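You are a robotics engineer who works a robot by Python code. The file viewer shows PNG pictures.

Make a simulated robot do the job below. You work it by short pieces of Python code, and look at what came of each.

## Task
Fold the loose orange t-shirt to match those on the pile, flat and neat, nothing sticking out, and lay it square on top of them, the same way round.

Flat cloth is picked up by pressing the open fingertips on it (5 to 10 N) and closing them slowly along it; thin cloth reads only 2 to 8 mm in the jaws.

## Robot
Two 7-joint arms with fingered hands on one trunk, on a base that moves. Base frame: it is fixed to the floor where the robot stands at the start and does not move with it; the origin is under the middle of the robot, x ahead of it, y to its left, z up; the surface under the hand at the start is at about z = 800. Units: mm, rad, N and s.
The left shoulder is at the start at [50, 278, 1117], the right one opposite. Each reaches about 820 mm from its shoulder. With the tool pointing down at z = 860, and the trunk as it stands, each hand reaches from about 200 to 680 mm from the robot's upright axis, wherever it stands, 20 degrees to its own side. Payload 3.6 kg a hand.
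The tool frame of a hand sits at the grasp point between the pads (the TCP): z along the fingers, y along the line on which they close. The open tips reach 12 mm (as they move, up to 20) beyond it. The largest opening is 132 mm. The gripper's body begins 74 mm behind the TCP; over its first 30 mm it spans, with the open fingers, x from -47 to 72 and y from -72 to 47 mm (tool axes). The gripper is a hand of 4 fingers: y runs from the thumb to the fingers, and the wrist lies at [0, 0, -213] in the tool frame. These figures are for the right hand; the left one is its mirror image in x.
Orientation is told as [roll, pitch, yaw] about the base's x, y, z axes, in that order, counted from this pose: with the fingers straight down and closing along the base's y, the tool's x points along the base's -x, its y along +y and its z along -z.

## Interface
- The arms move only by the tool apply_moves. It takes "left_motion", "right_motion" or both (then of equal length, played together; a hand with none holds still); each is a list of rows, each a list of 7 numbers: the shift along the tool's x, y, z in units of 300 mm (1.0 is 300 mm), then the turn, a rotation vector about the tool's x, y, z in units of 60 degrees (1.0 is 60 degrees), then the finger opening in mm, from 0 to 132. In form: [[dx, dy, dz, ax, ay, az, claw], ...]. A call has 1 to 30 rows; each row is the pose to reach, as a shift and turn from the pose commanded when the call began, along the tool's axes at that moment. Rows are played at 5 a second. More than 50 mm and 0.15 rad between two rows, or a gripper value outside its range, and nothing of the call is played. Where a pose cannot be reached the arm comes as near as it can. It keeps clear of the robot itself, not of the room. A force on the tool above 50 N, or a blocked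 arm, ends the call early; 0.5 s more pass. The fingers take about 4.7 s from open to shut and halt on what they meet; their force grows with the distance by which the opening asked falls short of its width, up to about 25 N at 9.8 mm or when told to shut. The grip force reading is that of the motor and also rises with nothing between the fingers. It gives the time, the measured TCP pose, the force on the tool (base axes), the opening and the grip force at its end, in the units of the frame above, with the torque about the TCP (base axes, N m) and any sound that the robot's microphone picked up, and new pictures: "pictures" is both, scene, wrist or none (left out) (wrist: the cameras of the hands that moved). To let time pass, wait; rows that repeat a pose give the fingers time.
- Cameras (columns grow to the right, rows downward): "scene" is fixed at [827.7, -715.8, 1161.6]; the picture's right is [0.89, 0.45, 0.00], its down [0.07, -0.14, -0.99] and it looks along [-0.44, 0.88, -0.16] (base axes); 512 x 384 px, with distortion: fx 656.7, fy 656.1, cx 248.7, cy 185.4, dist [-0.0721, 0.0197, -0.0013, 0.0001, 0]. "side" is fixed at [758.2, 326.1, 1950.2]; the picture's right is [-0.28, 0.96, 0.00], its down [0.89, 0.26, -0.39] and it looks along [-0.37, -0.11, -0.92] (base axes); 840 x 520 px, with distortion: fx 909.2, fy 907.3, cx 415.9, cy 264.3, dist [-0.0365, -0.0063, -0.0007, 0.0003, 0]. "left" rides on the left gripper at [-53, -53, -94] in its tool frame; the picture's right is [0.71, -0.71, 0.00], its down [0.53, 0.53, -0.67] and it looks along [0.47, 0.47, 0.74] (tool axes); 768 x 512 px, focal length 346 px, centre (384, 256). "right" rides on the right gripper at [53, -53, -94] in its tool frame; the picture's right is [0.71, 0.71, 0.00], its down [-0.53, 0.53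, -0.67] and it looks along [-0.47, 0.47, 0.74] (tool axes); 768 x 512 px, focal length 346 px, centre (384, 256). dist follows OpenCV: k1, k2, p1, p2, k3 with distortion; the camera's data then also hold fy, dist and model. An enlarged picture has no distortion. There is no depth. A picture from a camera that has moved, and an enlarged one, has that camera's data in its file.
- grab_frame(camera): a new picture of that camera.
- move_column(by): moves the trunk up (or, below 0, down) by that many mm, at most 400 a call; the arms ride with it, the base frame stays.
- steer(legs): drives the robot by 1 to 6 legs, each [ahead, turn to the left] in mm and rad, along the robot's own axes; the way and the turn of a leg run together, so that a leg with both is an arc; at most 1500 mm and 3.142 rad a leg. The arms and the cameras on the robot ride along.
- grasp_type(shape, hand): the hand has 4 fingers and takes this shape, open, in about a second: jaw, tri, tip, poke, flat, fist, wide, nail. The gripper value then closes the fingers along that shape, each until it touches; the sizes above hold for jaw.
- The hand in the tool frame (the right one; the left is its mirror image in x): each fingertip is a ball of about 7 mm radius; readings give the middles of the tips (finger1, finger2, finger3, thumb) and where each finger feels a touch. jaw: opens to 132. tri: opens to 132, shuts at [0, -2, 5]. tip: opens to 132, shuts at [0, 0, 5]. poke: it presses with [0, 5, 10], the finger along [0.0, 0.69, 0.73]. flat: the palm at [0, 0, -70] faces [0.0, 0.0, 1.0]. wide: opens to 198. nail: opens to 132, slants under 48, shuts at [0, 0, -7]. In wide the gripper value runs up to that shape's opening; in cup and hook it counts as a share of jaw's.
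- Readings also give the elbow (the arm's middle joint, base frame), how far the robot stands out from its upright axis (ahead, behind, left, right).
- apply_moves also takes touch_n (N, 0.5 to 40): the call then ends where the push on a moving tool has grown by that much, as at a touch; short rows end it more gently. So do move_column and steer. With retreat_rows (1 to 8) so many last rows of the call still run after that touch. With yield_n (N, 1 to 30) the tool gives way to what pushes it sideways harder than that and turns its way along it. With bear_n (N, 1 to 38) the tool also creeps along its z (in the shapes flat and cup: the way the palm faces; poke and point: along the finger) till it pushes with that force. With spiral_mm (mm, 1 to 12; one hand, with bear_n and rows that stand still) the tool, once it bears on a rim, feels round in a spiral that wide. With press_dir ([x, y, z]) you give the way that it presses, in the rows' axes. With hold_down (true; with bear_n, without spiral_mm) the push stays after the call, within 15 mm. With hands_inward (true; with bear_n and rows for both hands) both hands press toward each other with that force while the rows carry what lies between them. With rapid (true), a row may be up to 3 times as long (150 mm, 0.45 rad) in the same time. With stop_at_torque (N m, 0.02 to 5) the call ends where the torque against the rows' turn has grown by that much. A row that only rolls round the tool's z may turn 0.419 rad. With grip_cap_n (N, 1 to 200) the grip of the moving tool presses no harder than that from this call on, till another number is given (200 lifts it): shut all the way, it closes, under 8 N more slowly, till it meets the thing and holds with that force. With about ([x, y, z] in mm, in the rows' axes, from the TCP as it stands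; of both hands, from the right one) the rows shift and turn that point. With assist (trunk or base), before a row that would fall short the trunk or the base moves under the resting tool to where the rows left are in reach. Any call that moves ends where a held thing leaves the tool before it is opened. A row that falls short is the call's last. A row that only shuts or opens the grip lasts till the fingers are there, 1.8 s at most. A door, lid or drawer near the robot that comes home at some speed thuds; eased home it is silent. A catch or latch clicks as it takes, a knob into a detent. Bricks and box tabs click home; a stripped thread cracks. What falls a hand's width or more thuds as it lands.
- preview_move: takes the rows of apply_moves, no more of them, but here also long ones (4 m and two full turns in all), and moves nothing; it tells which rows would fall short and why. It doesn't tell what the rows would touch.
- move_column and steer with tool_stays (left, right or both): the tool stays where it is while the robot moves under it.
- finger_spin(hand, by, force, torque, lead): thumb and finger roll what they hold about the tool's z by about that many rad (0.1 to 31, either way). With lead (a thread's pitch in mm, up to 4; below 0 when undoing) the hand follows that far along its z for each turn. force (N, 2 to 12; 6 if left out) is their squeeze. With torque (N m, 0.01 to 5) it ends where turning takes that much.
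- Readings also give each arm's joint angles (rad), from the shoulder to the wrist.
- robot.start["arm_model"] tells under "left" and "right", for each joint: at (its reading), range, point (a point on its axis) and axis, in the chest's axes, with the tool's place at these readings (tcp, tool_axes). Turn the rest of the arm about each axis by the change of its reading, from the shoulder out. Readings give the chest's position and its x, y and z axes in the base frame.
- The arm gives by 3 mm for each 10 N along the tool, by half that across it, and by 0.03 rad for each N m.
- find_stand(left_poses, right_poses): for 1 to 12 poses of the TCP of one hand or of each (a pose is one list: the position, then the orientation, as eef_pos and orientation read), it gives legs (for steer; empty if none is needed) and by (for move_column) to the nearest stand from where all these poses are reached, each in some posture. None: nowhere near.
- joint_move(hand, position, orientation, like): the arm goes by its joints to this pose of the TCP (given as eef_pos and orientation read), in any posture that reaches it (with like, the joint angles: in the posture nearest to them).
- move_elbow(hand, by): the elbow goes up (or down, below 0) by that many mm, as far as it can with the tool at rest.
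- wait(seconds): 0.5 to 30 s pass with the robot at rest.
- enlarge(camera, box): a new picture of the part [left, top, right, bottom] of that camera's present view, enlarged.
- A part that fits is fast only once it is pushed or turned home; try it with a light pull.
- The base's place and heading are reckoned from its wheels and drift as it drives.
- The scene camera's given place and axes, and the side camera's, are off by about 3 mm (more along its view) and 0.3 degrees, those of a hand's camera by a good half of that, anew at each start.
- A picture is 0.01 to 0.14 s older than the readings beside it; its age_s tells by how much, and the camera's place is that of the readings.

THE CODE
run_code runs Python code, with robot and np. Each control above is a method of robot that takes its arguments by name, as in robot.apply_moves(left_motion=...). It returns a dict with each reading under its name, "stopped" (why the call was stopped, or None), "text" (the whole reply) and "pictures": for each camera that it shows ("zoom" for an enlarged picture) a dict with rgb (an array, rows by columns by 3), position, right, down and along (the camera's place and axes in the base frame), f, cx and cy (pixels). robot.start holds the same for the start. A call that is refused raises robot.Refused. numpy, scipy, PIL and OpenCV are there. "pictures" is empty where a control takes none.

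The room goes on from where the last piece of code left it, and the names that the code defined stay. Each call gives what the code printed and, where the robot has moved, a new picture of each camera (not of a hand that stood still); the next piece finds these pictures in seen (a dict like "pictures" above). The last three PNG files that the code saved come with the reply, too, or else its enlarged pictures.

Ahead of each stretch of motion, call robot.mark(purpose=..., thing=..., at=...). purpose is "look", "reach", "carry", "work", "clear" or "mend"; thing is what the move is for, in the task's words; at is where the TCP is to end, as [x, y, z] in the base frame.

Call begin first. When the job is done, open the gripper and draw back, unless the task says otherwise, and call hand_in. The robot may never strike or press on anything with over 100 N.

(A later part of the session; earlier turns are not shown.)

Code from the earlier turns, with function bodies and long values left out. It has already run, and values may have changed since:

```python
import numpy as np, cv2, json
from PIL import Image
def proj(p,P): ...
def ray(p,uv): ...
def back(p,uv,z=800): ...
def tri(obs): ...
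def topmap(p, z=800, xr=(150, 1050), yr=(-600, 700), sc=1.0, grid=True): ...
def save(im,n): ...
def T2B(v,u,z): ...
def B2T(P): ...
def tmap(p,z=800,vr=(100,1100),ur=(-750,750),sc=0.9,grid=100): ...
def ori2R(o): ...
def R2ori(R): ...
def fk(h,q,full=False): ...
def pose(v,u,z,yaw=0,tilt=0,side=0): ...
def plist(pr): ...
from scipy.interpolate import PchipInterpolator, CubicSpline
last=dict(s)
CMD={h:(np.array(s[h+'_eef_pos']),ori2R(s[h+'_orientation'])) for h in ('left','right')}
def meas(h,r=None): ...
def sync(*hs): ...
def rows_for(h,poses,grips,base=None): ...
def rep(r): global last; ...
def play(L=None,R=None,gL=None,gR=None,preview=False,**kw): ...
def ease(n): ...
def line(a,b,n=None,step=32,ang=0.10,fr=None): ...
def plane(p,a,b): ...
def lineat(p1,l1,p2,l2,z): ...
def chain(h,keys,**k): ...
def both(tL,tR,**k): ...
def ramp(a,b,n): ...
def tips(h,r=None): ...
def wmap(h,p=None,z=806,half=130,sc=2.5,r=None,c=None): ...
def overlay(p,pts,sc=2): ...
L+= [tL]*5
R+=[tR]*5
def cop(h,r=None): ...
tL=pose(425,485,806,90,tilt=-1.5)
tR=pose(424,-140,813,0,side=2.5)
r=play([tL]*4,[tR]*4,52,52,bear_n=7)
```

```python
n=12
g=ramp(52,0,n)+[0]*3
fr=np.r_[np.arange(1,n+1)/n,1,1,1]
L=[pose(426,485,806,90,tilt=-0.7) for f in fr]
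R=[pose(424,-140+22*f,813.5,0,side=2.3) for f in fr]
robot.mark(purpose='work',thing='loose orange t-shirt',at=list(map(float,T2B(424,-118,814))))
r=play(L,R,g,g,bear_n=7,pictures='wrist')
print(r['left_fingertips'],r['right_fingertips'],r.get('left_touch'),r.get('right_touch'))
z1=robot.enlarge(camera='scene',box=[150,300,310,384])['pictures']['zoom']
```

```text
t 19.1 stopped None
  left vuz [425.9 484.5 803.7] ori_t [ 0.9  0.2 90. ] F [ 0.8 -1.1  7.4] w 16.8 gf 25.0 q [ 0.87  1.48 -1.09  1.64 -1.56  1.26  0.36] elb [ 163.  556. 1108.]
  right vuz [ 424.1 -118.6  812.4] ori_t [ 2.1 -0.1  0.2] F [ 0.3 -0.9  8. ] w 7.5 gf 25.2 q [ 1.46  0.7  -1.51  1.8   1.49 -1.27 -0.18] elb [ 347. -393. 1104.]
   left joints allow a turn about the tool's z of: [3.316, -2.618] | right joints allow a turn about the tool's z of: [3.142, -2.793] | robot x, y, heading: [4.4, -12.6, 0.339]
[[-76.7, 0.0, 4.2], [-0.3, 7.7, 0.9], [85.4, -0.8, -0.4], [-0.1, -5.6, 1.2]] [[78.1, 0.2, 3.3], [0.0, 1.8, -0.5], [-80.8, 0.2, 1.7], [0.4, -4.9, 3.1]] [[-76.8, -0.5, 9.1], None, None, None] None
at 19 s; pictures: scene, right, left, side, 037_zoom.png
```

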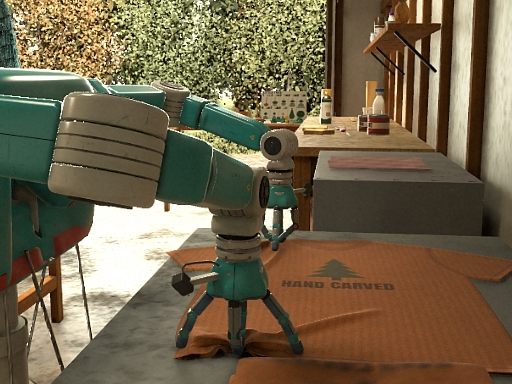

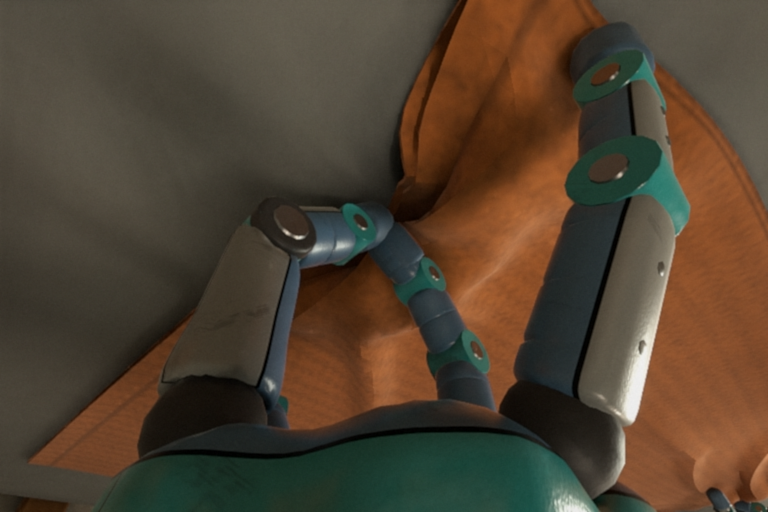

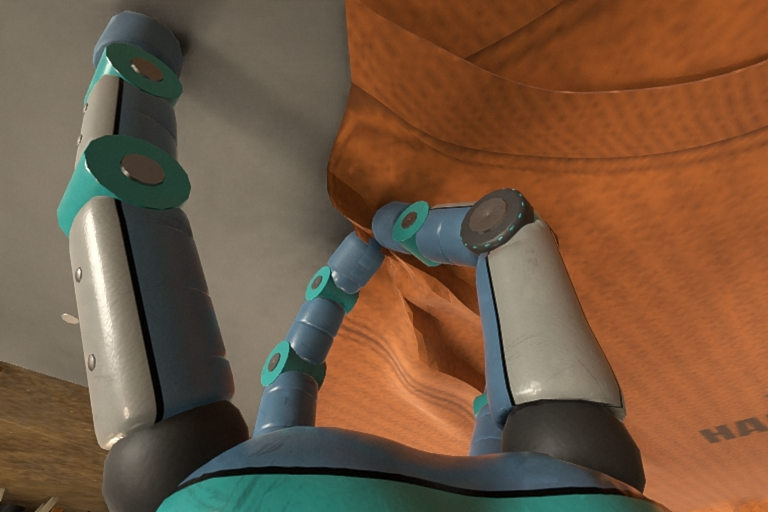

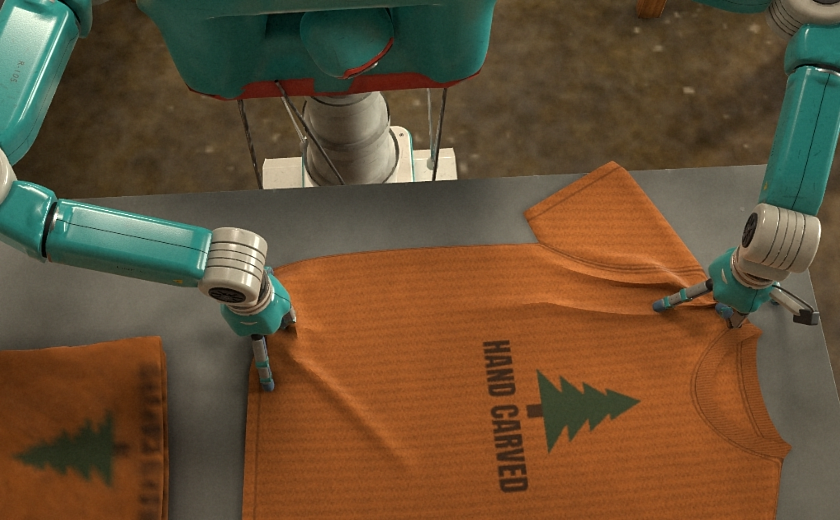

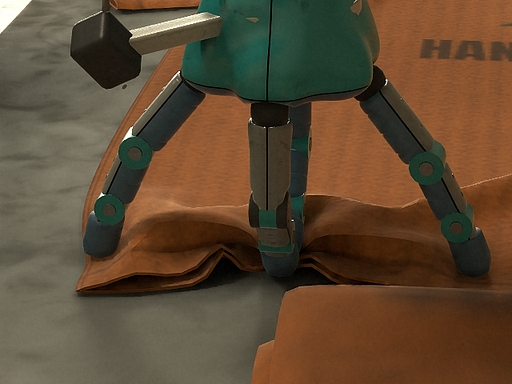

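```python
tL=pose(422,486,880,90); tR=pose(420,-121,886,0)
L,R=both(tL,tR,step=12)
robot.mark(purpose='work',thing='loose orange t-shirt',at=list(map(float,tR[0])))
r=play(L,R,0,0,pictures='wrist')
print(r['left_fingertips'],r['right_fingertips'],r.get('left_touch'),r.get('right_touch'))
z1=robot.enlarge(camera='scene',box=[140,250,340,384])['pictures']['zoom']
```

```text
t 20.7 stopped stopped in row 4 (right hand): the held thing left the tool; the commanded pose is now the measured one
  left vuz [423.7 485.4 837.8] ori_t [ 0.7  0.1 90. ] F [ 0.7 -0.2 -0.1] w 15.1 gf 24.9 q [ 0.9   1.54 -1.06  1.69 -1.52  1.32  0.36] elb [ 154.  558. 1125.]
  right vuz [ 421.5 -119.9  845.8] ori_t [ 0.9  0.2 -0.3] F [-0.1 -0.1 -0.1] w 0.0 gf 16.4 q [ 1.51  0.73 -1.47  1.84  1.55 -1.34 -0.16] elb [ 347. -397. 1123.]
   left joints allow a turn about the tool's z of: [3.316, -2.618] | right joints allow a turn about the tool's z of: [3.142, -2.793] | robot x, y, heading: [4.4, -12.6, 0.339] | stopped in row 4 (right hand): the held thing left the tool; the commanded pose is now the measured one
[[-75.1, 0.3, 3.8], [-0.3, 7.7, 0.9], [85.4, -0.8, -0.4], [0.0, -5.6, 2.0]] [[96.5, 0.5, -8.9], [0.0, 4.7, 5.5], [-96.0, -0.2, -9.2], [0.6, -5.0, 5.3]] None None
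at 21 s; pictures: scene, right, left, side, 040_zoom.png
```

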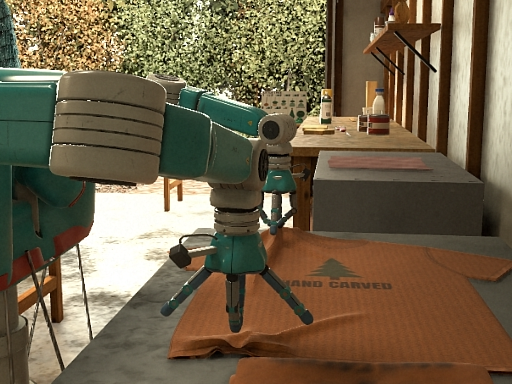

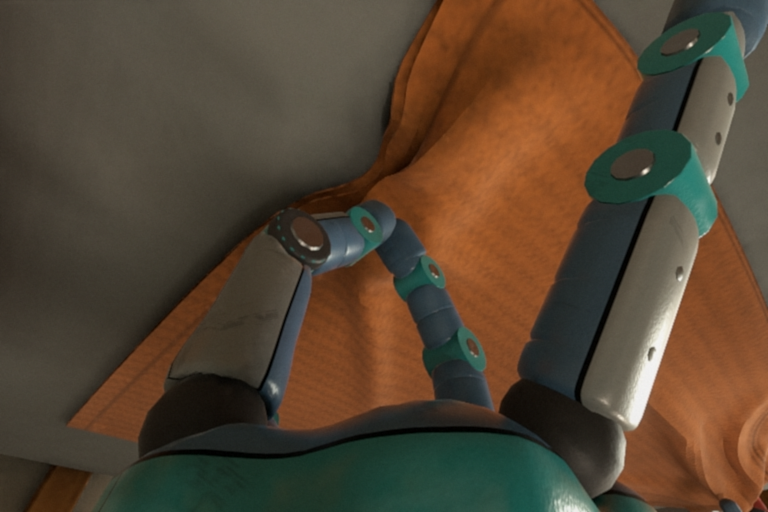

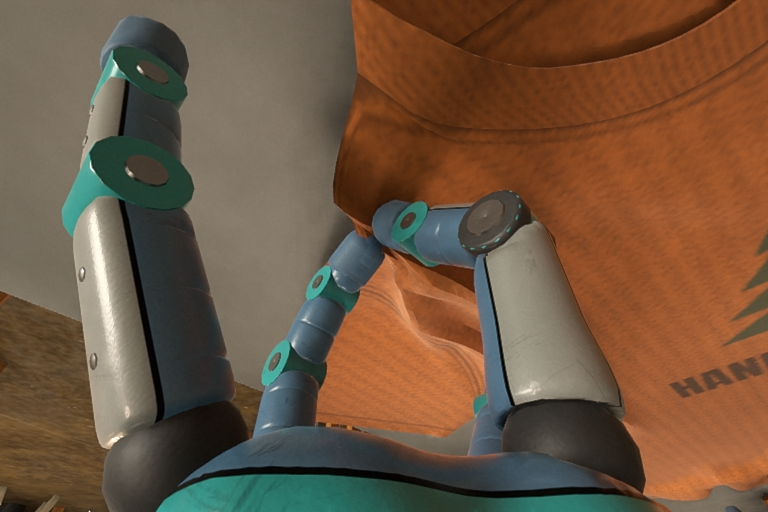

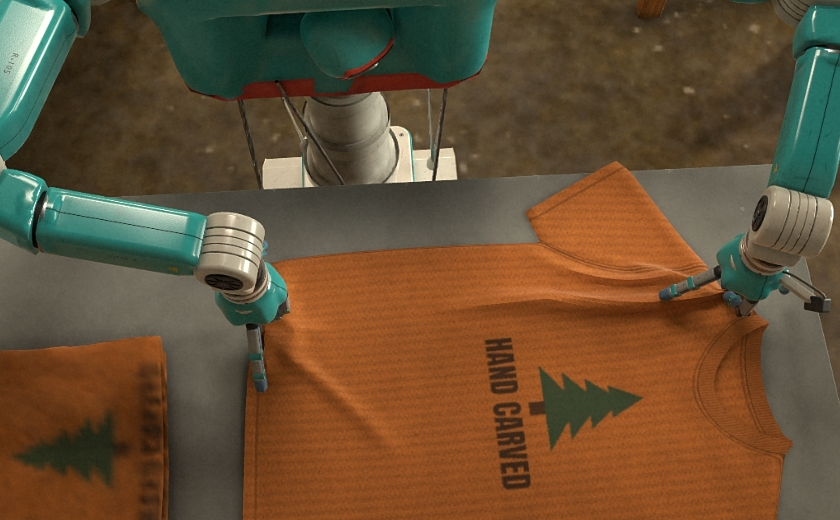

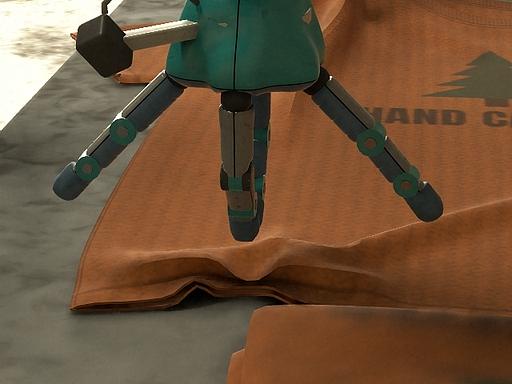

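```python
im1=wmap('right',c=np.array([424,-120,0]),half=140,sc=2.4)
im2=tmap(seen['side'],z=806,vr=(284,564),ur=(-260,20),sc=2.4,grid=50)
save(np.hstack([im1,im2]),'w.png')
z1=robot.enlarge(camera='scene',box=[160,315,280,384])['pictures']['zoom']
Image.fromarray(z1['rgb']).resize((1024,768),Image.BICUBIC).save('z.png')
for uv in ([10,250],[165,215],[256,200]): print(uv,B2T(back(z1,uv,803)))
```

```text
[10, 250] [ 325.28937665 -158.90310719  803.        ]
[165, 215] [ 367.45805517 -126.55615827  803.        ]
[256, 200] [ 394.21050134 -111.0716599   803.        ]
at 21 s; pictures: w.png, z.png
```

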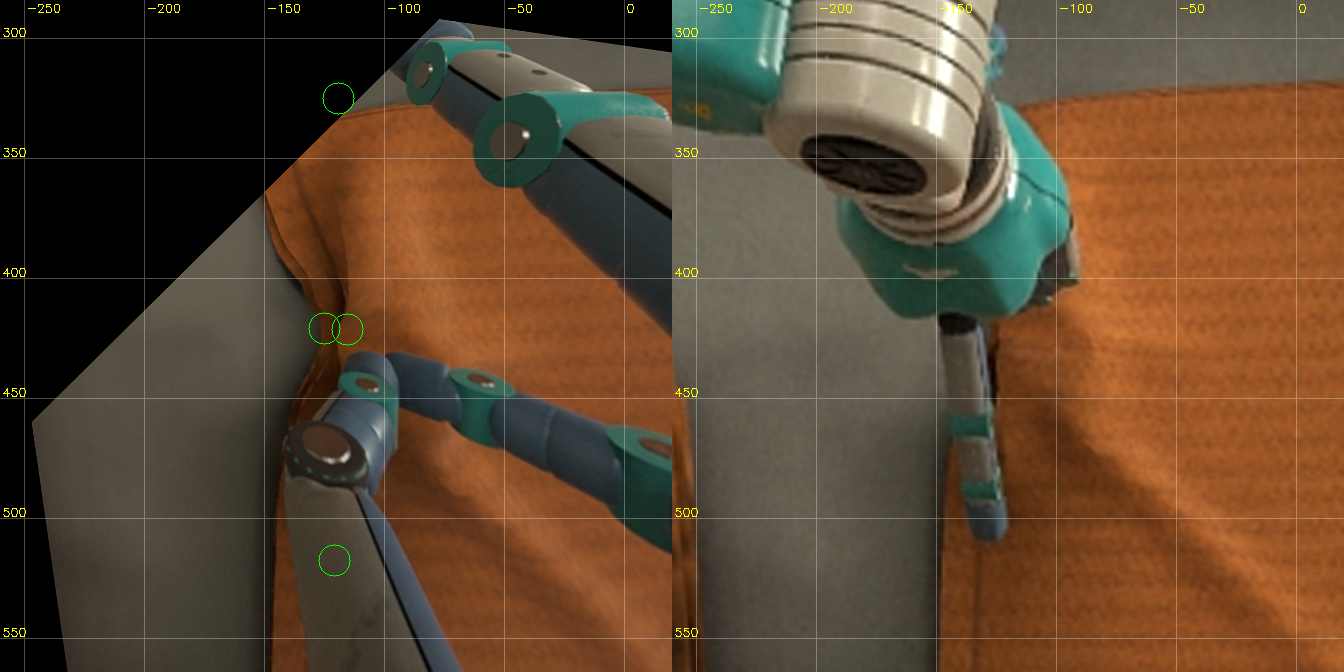

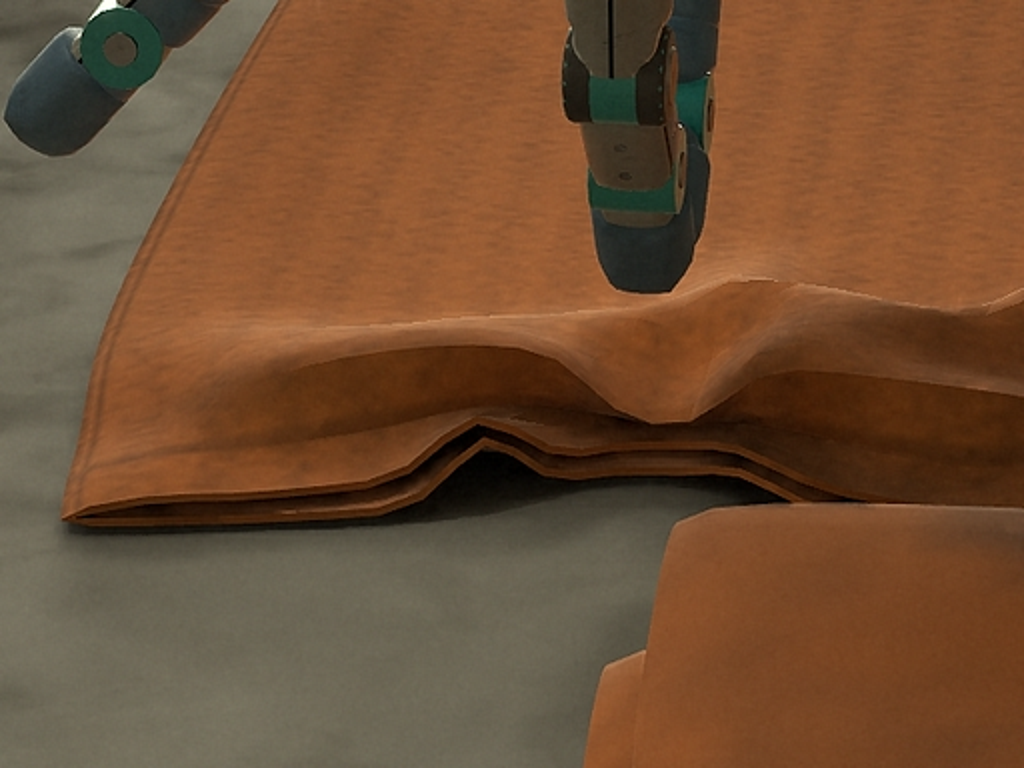

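```python
a=CMD['right']; mid=pose(426,-105,842,90)
R=line(a,mid,n=13)
g=ramp(0,56,11)+[56,56]
t=pose(426,-105,822,90)
R+=line(mid,t,n=3); g+=[56]*3
robot.mark(purpose='mend',thing='loose orange t-shirt',at=list(map(float,T2B(426,-105,815))))
r=play(None,R,None,g)
r=play(None,[t]*6,None,56,bear_n=7,pictures='wrist')
print(cop('right'),r['right_fingertips'],r.get('right_touch'))
```

```text
t 24.5 stopped None
  left vuz [423.2 485.4 837.7] ori_t [ 0.7  0.1 90. ] F [ 0.3  0.1 -0.7] w 15.1 gf 24.8 q [ 0.9   1.54 -1.06  1.69 -1.52  1.32  0.36] elb [ 154.  558. 1125.]
  right vuz [ 426.2 -105.   822.2] ori_t [-0.2 -0.2 89.8] F [-0.  -0.3  0.1] w 56.0 gf 0.0 q [ 1.49  0.66 -1.5   1.77  1.5  -1.32 -1.72] elb [ 352. -377. 1108.]
   right joints allow a turn about the tool's z of: [4.712, -1.222] | robot x, y, heading: [4.4, -12.6, 0.339]
t 26.0 stopped None
  left vuz [422.7 485.5 837.6] ori_t [ 0.7  0.1 90. ] F [ 0.3  0.1 -0.5] w 15.1 gf 25.4 q [ 0.9   1.54 -1.06  1.69 -1.52  1.32  0.36] elb [ 154.  558. 1125.]
  right vuz [ 426.2 -105.   816. ] ori_t [-0.3 -0.3 89.8] F [-0.7 -1.3  8.1] w 55.7 gf 0.1 q [ 1.48  0.65 -1.5   1.76  1.49 -1.32 -1.72] elb [ 353. -376. 1104.]
   right joints allow a turn about the tool's z of: [4.712, -1.222] | robot x, y, heading: [4.4, -12.6, 0.339]
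[-2.32750985  0.82421447] [[95.0, -0.4, -8.6], [0.2, 35.5, 4.9], [-96.0, -0.2, -9.2], [0.7, -34.4, 4.7]] None
at 26 s; pictures: scene, right, side
```

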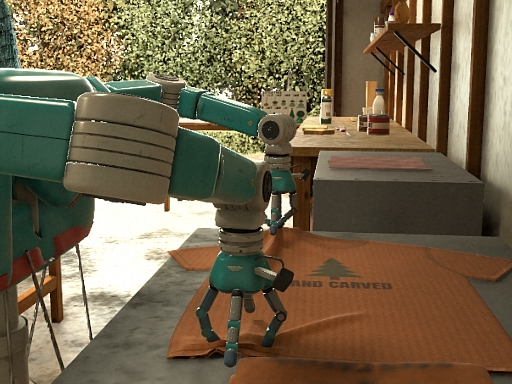

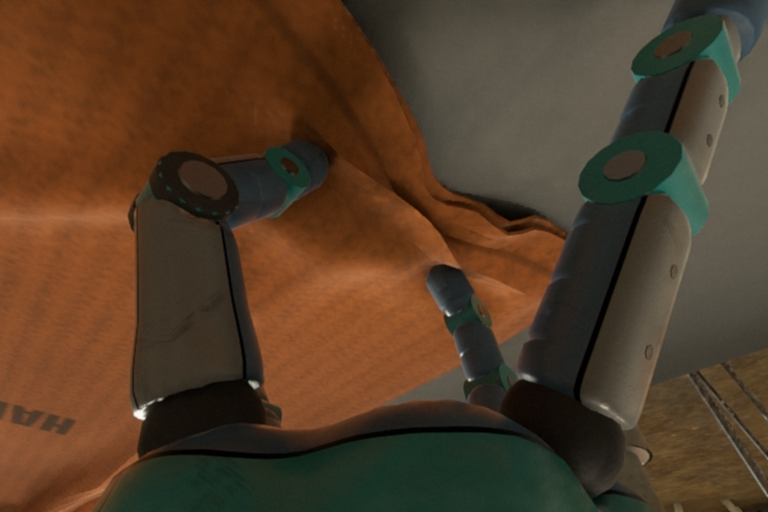

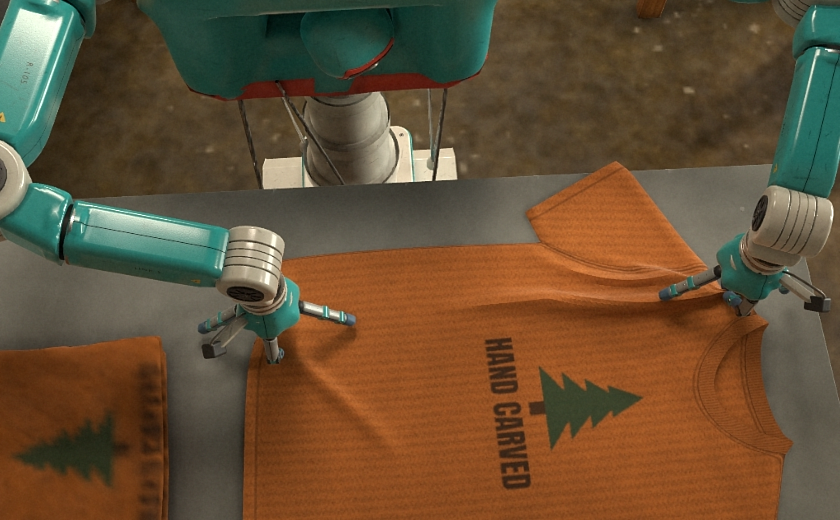

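```python
n=13
g=ramp(56,0,n)+[0]*3
R=[pose(426,-105,814,90)]*len(g)
robot.mark(purpose='mend',thing='loose orange t-shirt',at=list(map(float,T2B(426,-105,814))))
r=play(None,R,None,g,bear_n=7,pictures='wrist')
print(r['right_fingertips'],r.get('right_touch'))
z1=robot.enlarge(camera='right',box=[290,130,530,290])['pictures']['zoom']
z1=robot.enlarge(camera='scene',box=[160,300,300,384])['pictures']['zoom']
```

```text
t 32.7 stopped None
  left vuz [423.2 485.5 837.9] ori_t [ 0.7  0.1 90. ] F [ 0.1 -0.5 -0.3] w 15.1 gf 25.3 q [ 0.9   1.54 -1.06  1.69 -1.52  1.32  0.36] elb [ 154.  558. 1125.]
  right vuz [ 426.7 -104.5  813.6] ori_t [ 0.   0.1 90.3] F [ 0.3 -0.6  5.6] w 13.0 gf 25.6 q [ 1.47  0.64 -1.5   1.75  1.49 -1.32 -1.74] elb [ 353. -374. 1101.]
   right joints allow a turn about the tool's z of: [4.712, -1.222] | robot x, y, heading: [4.4, -12.6, 0.339]
[[76.3, -0.1, 4.2], [-0.3, 5.9, 1.0], [-78.2, -0.2, 2.8], [-0.2, -7.2, 2.0]] None
at 33 s; pictures: scene, right, side, 047_zoom.png, 048_zoom.png
```

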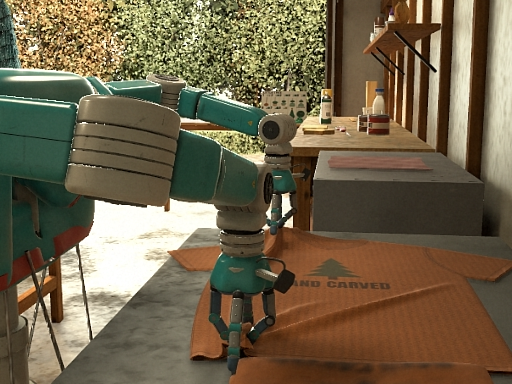

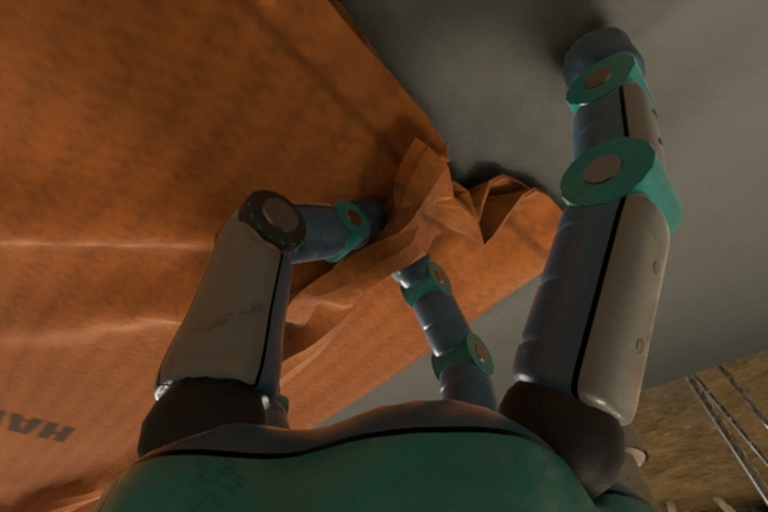

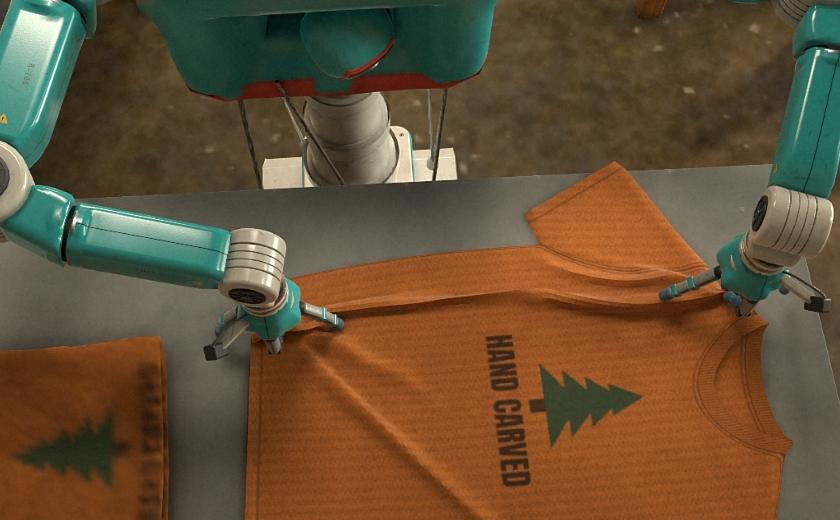

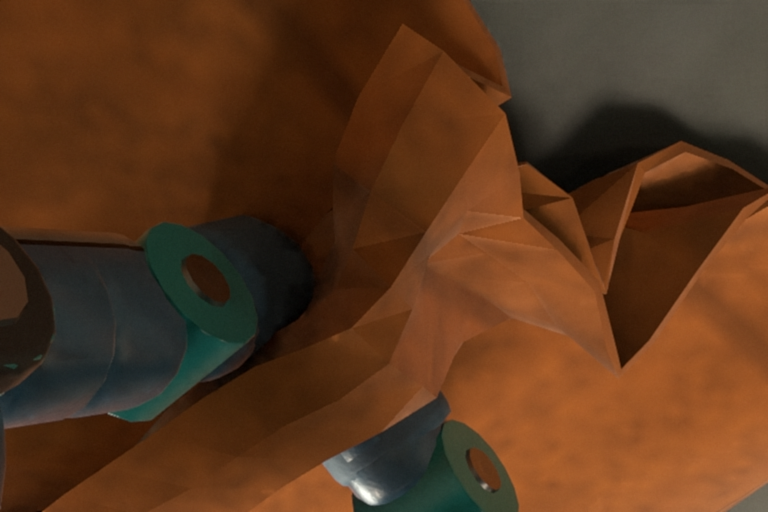

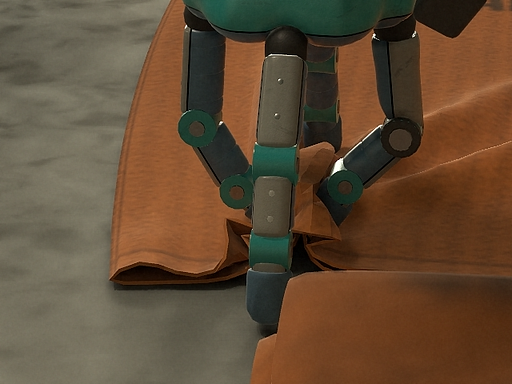

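```python
tL=pose(422,487,895,90); tR=pose(422,-109,903,90)
L,R=both(tL,tR,step=12)
robot.mark(purpose='work',thing='loose orange t-shirt',at=list(map(float,tR[0])))
r=play(L,R,0,0,pictures='wrist')
z1=robot.enlarge(camera='scene',box=[140,250,340,384])['pictures']['zoom']
```

```text
t 34.9 stopped None
  left vuz [421.8 487.  895.3] ori_t [ 0.3  0.1 90.1] F [ 0.2 -0.2 -1.1] w 15.1 gf 25.3 q [ 0.97  1.61 -1.    1.72 -1.45  1.43  0.36] elb [ 144.  560. 1148.]
  right vuz [ 421.3 -108.6  900. ] ori_t [ 0.2  0.3 89.8] F [ 0.4  0.6 -0.8] w 12.8 gf 25.4 q [ 1.59  0.72 -1.39  1.83  1.64 -1.45 -1.72] elb [ 349. -386. 1149.]
   left joints allow a turn about the tool's z of: [3.316, -2.618] | right joints allow a turn about the tool's z of: [4.712, -1.222] | robot x, y, heading: [4.4, -12.6, 0.339]
at 35 s; pictures: scene, right, left, side, 051_zoom.png
```

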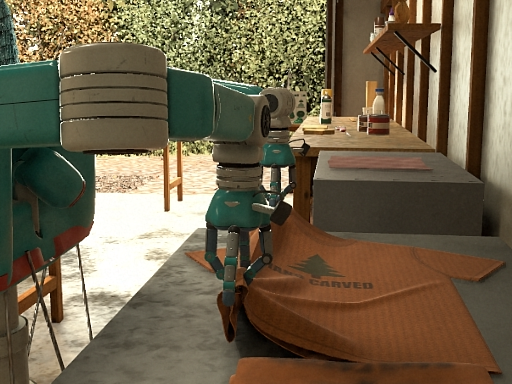

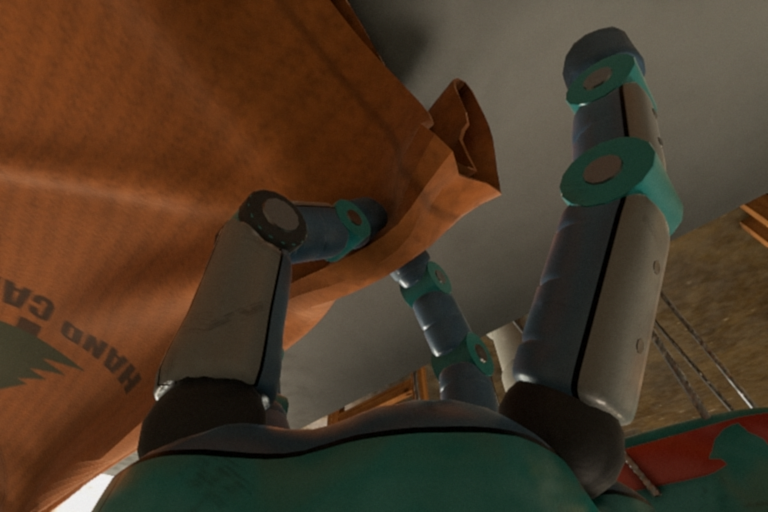

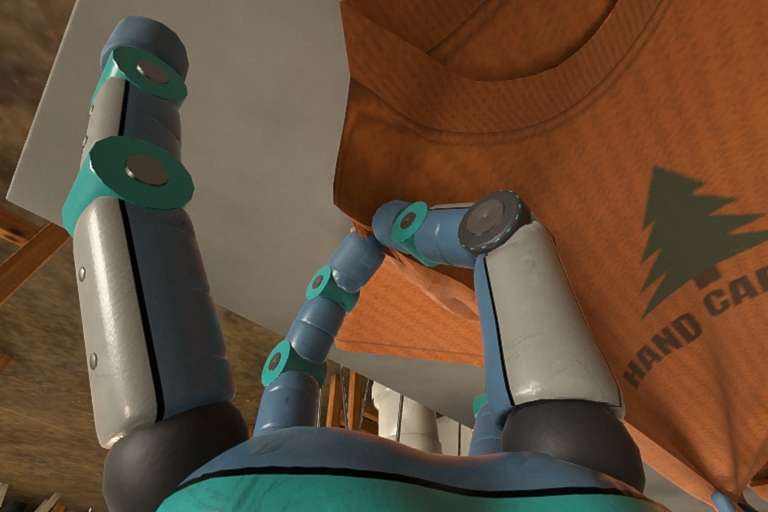

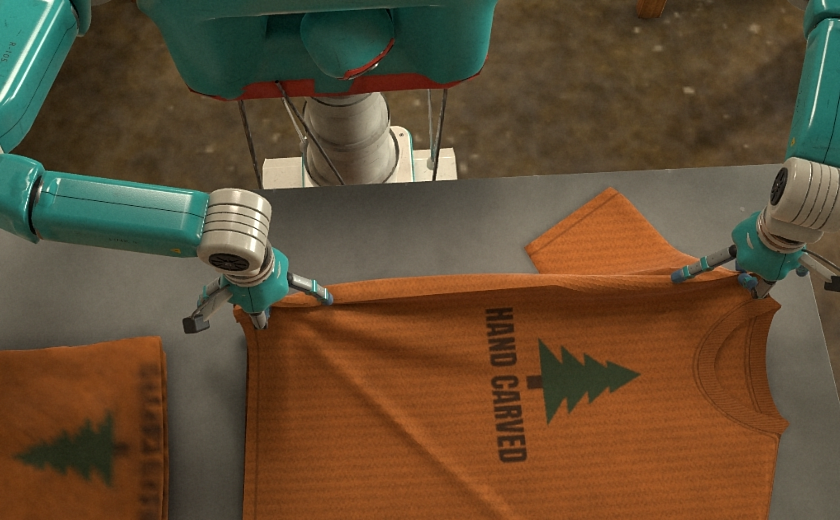

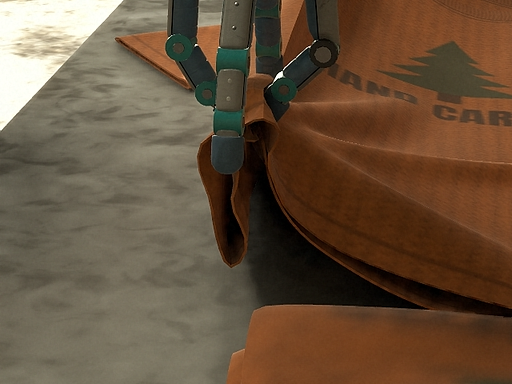

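```python
def spl(keys,n,fr=None,w=None):
    # keys: rows of (v,u,z,yaw,tilt,side); arc-length spline, n eased rows
    K=np.array(keys,float); d=np.linalg.norm(np.diff(K[:,:3],axis=0),axis=1) if w is None else np.array(w,float)
    t=np.r_[0,np.cumsum(d)]; t/=t[-1]
    f=PchipInterpolator(t,K) if len(K)>2 else (lambda x: K[0]+np.outer(x,K[1]-K[0]))
    return [pose(*k) for k in f(ease(n) if fr is None else fr)]
kL=[(422,487,895,90,0,0),(370,487,1080,90,8,0),(270,487,1260,90,25,0),(212,487,1335,90,35,0)]
kR=[(422,-110,903,90,0,0),(370,-112,1086,90,8,0),(270,-113,1264,90,25,0),(212,-113,1339,90,35,0)]
L=spl(kL,22); R=spl(kR,22)
play(L+[pose(212,487,1220,90,25),pose(450,487,1080,90,15),pose(700,487,840,90,28)],R+[pose(212,-113,1224,90,25),pose(450,-113,1084,90,15),pose(700,-113,845,90,25)],0,0,preview=True)
```

```text
every row is in reach
left fingertips at the last pose, as now bent (base frame): [[474.0, 765.0, 837.0], [492.0, 691.0, 836.0], [526.0, 613.0, 840.0], [503.0, 695.0, 842.0]]
right fingertips at the last pose, as now bent (base frame): [[724.0, 55.0, 838.0], [693.0, 124.0, 838.0], [673.0, 198.0, 838.0], [704.0, 128.0, 842.0]]
at 38 s; pictures: scene, side
```

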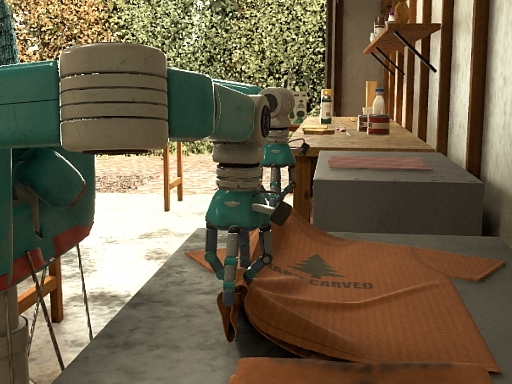

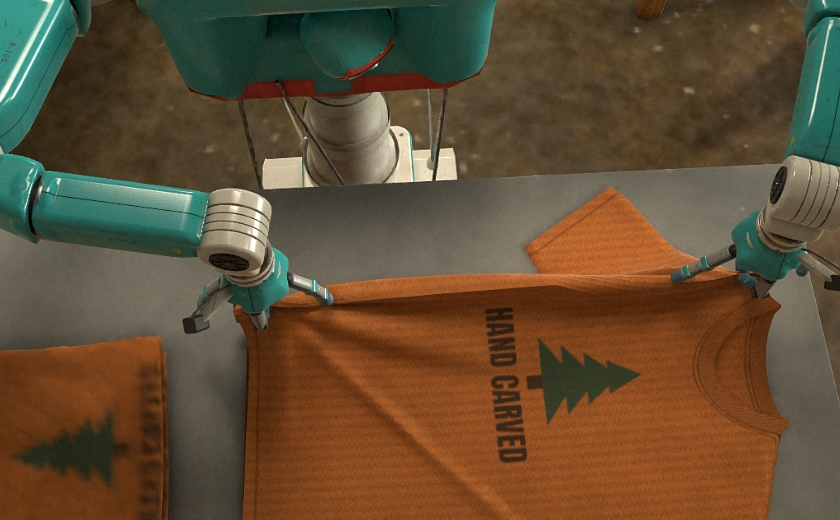

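```python
robot.mark(purpose='work',thing='loose orange t-shirt',at=list(map(float,R[-1][0])))
r=play(L,R,0,0,pictures='wrist')
```

```text
t 43.2 stopped None
  left vuz [ 211.4  487.  1334.7] ori_t [-34.8   0.3  90.1] F [ 1.2  0.2 -0.7] w 12.8 gf 24.9 q [ 1.27  2.37 -0.3   1.62 -0.88  1.89  0.17] elb [ -69.  509. 1269.]
  right vuz [ 212.6 -111.7 1336.4] ori_t [-34.9   0.2  89.9] F [-0.2  0.7 -0.9] w 12.5 gf 24.9 q [ 2.66  0.94 -1.03  1.82  2.22 -1.95 -1.47] elb [ 164. -373. 1414.]
   left joints allow a turn about the tool's z of: [3.142, -2.967] | right joints allow a turn about the tool's z of: [4.538, -1.571] | robot x, y, heading: [4.4, -12.6, 0.339]
at 43 s; pictures: scene, right, left, side
```

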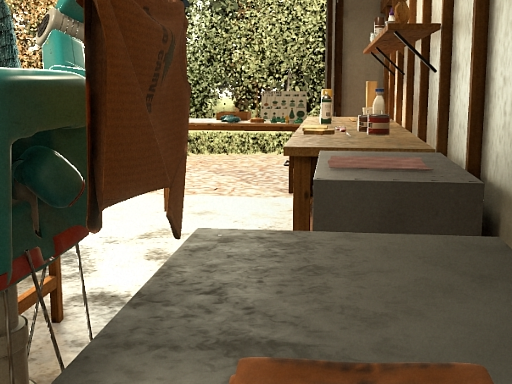

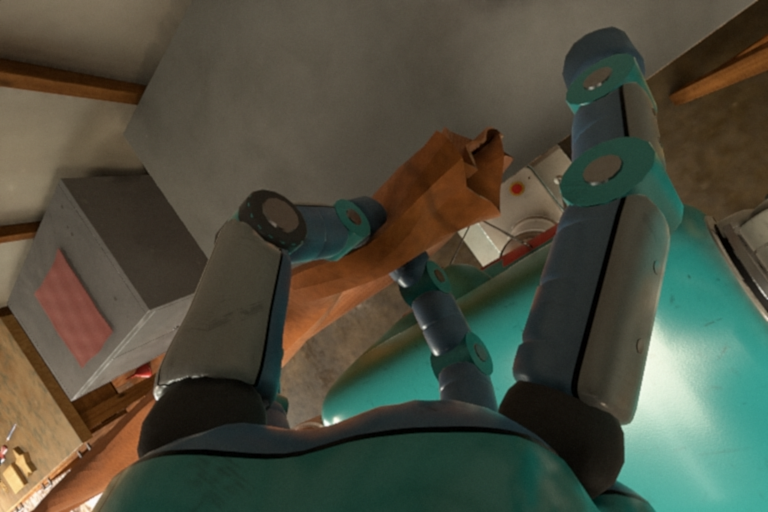

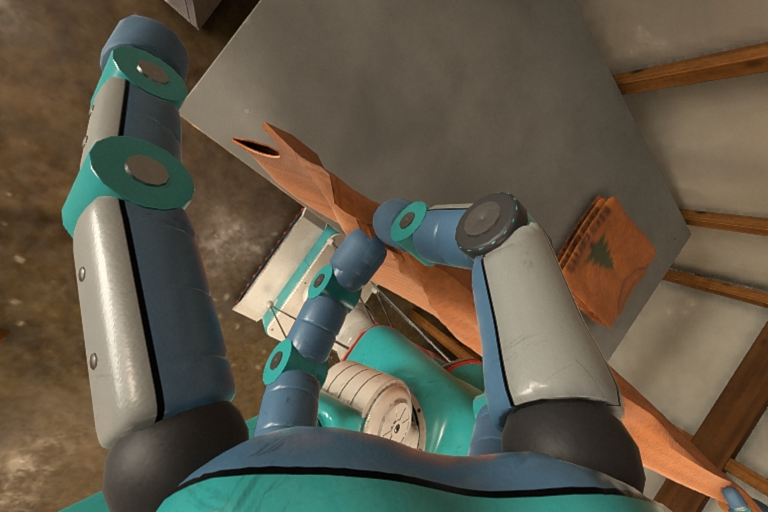

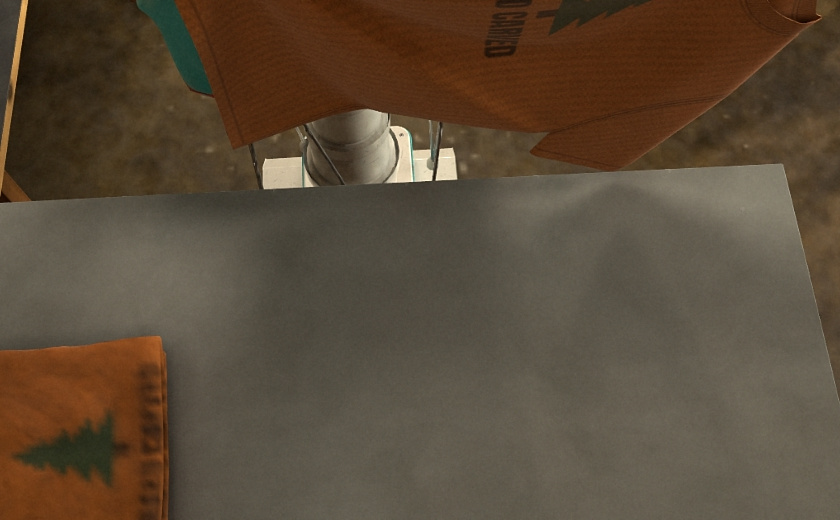

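```python
for nm,a,b in (('sleeve tip',[178,238],[617,171]),('hem corner',[97,233],[236,148])):
    X,e=tri([(seen['scene'],a),(seen['side'],b)]); print(nm,B2T(X).round(0),e)
z1=robot.enlarge(camera='scene',box=[0,0,330,250])['pictures']['zoom']
z1=robot.enlarge(camera='side',box=[150,0,840,230])['pictures']['zoom']
```

```text
sleeve tip [225. 371. 832.] [array([1.2, 0.6]), array([-0.3, -2. ])]
hem corner [ 236. -137.  962.] [array([0.7, 0.4]), array([-0.3, -0.9])]
at 46 s; pictures: 057_zoom.png, 058_zoom.png
```

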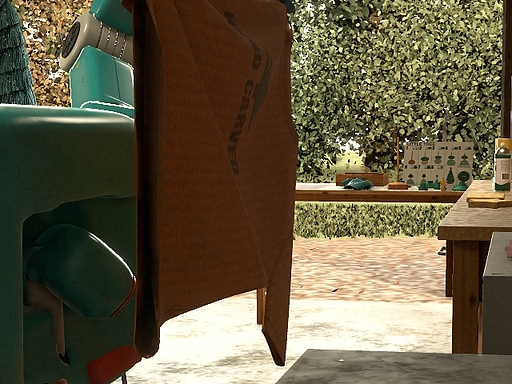

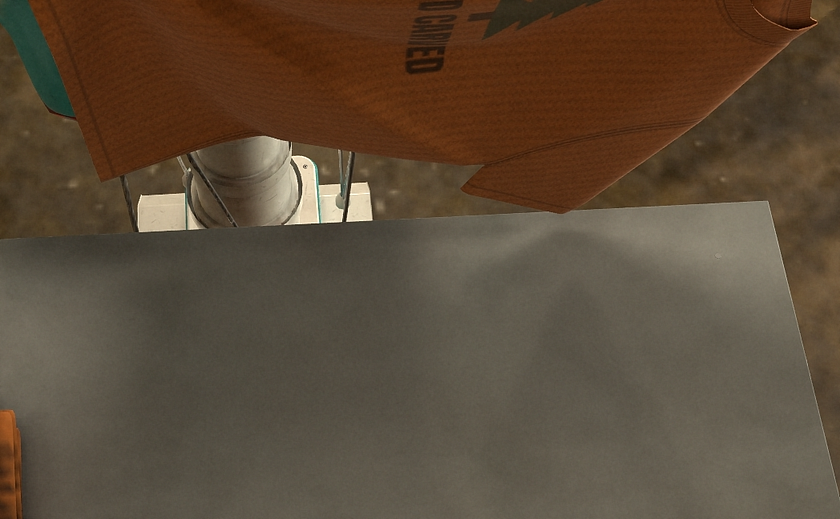

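```python
kk=[(212,0,1335,35),(290,-8,1328,32),(345,-14,1300,29),(490,-25,1185,22),(630,-25,1075,18)]
kL=[(v,487+du,z,90,t,0) for v,du,z,t in kk]
kR=[(v,-113+du,z+5,90,t,0) for v,du,z,t in kk]
L=spl(kL,26); R=spl(kR,26)
pv=robot.preview_move(left_motion=rows_for('left',L,[0]*26),right_motion=rows_for('right',R,[0]*26)); print(pv['text'])
if 'every row' in pv['text']:
    robot.mark(purpose='work',thing='loose orange t-shirt',at=list(map(float,R[-1][0])))
    r=play(L,R,0,0,pictures='wrist')
```

```text
left hand would fall short: row 22, 23, 24, 25, 26 (row 22: joint 1, 2 at its end (1 is at the shoulder); short by 11.0 mm and 0.017 rad; another posture of the arm reaches the last pose; with assist the robot looks for a place from which the rows are in reach)
left fingertips at the last pose, as now bent (base frame): [[415.0, 718.0, 1072.0], [434.0, 644.0, 1073.0], [468.0, 566.0, 1075.0], [446.0, 648.0, 1076.0]]
right fingertips at the last pose, as now bent (base frame): [[667.0, 9.0, 1073.0], [636.0, 78.0, 1074.0], [616.0, 152.0, 1073.0], [648.0, 83.0, 1076.0]]
at 46 s; pictures: scene, side
```

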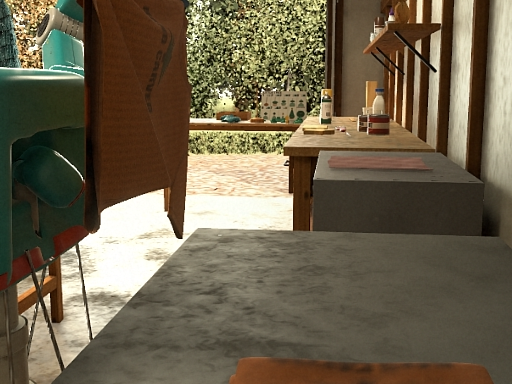

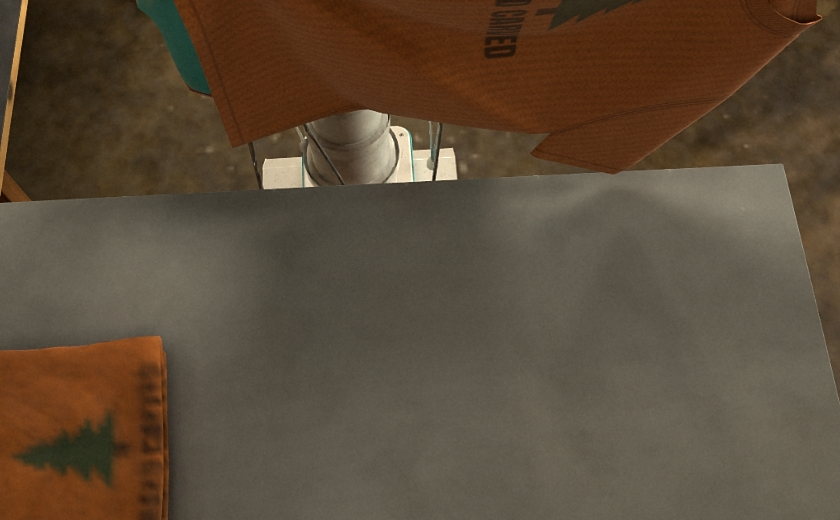

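```python
def tryk(kk,n=26):
    kL=[(v,487+du,z,90,t,0) for v,du,z,t in kk]; kR=[(v,-113+du,z+5,90,t,0) for v,du,z,t in kk]
    L=spl(kL,n); R=spl(kR,n)
    pv=robot.preview_move(left_motion=rows_for('left',L,[0]*n),right_motion=rows_for('right',R,[0]*n)); print(pv['text'].split('\n')[0][:200])
    return L,R,'every row' in pv['text']
for kk in ([(212,0,1335,35),(290,-8,1328,38),(345,-14,1300,40),(490,-25,1185,40),(630,-25,1075,38)],
           [(212,0,1335,35),(290,-8,1328,45),(345,-14,1300,50),(490,-25,1185,50),(630,-25,1075,45)],
           [(212,0,1335,35),(290,0,1328,35),(345,0,1300,33),(490,0,1185,30),(630,0,1075,28)],
           [(212,0,1335,35),(290,-8,1328,35),(345,-14,1300,33),(490,-25,1185,30),(630,-25,1075,30)]):
    tryk(kk)
```

```text
every row is in reach
every row is in reach
left hand would fall short: row 25, 26 (row 25: joint 1, 2 at its end (1 is at the shoulder); short by 11.0 mm and 0.0 rad; another posture of the arm reaches the last pose; with assist the robot look
left hand would fall short: row 26 (row 26: joint 1, 2 at its end (1 is at the shoulder); short by 11.0 mm and 0.0 rad; another posture of the arm reaches the last pose; with assist the robot looks fo
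at 46 s; pictures: scene, side
```

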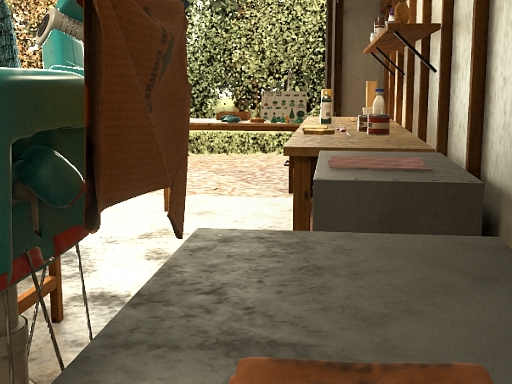

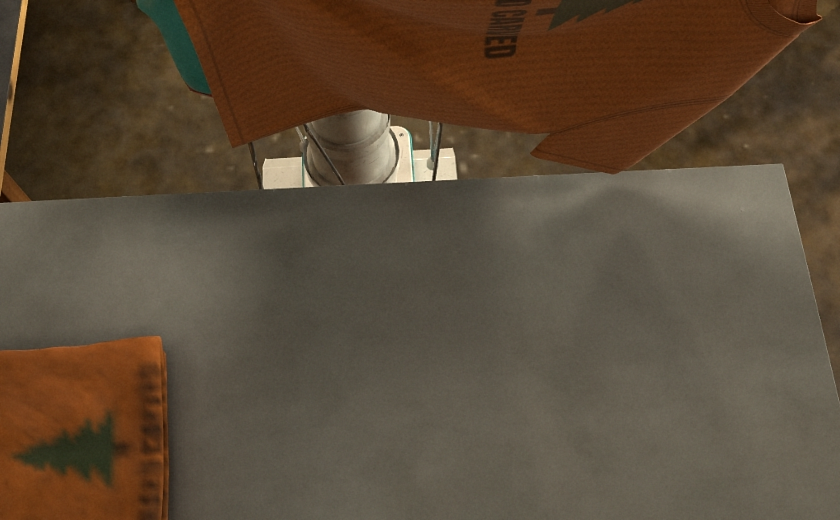

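```python
kk=[(212,0,1335,35),(290,-8,1328,39),(345,-14,1300,42),(490,-25,1185,44),(630,-25,1075,42)]
L,R,ok=tryk(kk)
k2=[(585,-25,1055,40),(465,-25,940,34),(345,-25,828,28),(314,-25,815,28)]
L2=L[1::2]+[pose(v,487+du,z,90,t) for v,du,z,t in k2]; R2=R[1::2]+[pose(v,-113+du,z+5,90,t) for v,du,z,t in k2]
pv=robot.preview_move(left_motion=rows_for('left',L2,[0]*len(L2)),right_motion=rows_for('right',R2,[0]*len(L2))); print(pv['text'])
if ok and 'every row' in pv['text']:
    robot.mark(purpose='work',thing='loose orange t-shirt',at=list(map(float,R[-1][0])))
    r=play(L,R,0,0,pictures='wrist')
```

```text
every row is in reach
every row is in reach
left fingertips at the last pose, as now bent (base frame): [[118.0, 613.0, 811.0], [137.0, 539.0, 811.0], [170.0, 460.0, 815.0], [148.0, 543.0, 816.0]]
right fingertips at the last pose, as now bent (base frame): [[369.0, -97.0, 814.0], [338.0, -28.0, 814.0], [318.0, 46.0, 814.0], [350.0, -24.0, 818.0]]
t 52.1 stopped None
  left vuz [ 629.4  462.2 1075.5] ori_t [-42.1  -0.2  90.2] F [ 1.3  0.5 -0.1] w 12.5 gf 25.0 q [ 1.1   1.27 -0.54  1.41 -1.91  1.3   0.32] elb [ 228.  521. 1118.]
  right vuz [ 629.4 -137.8 1077. ] ori_t [-41.9   0.1  90. ] F [-0.1  1.2 -0.6] w 12.2 gf 25.1 q [ 1.88  0.8  -1.48  1.52  1.26 -1.23 -1.92] elb [ 330. -381. 1238.]
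   left joints allow a turn about the tool's z of: [3.316, -3.142] | right joints allow a turn about the tool's z of: [5.934, -1.047] | robot x, y, heading: [4.5, -12.6, 0.339]
at 52 s; pictures: scene, right, left, side
```

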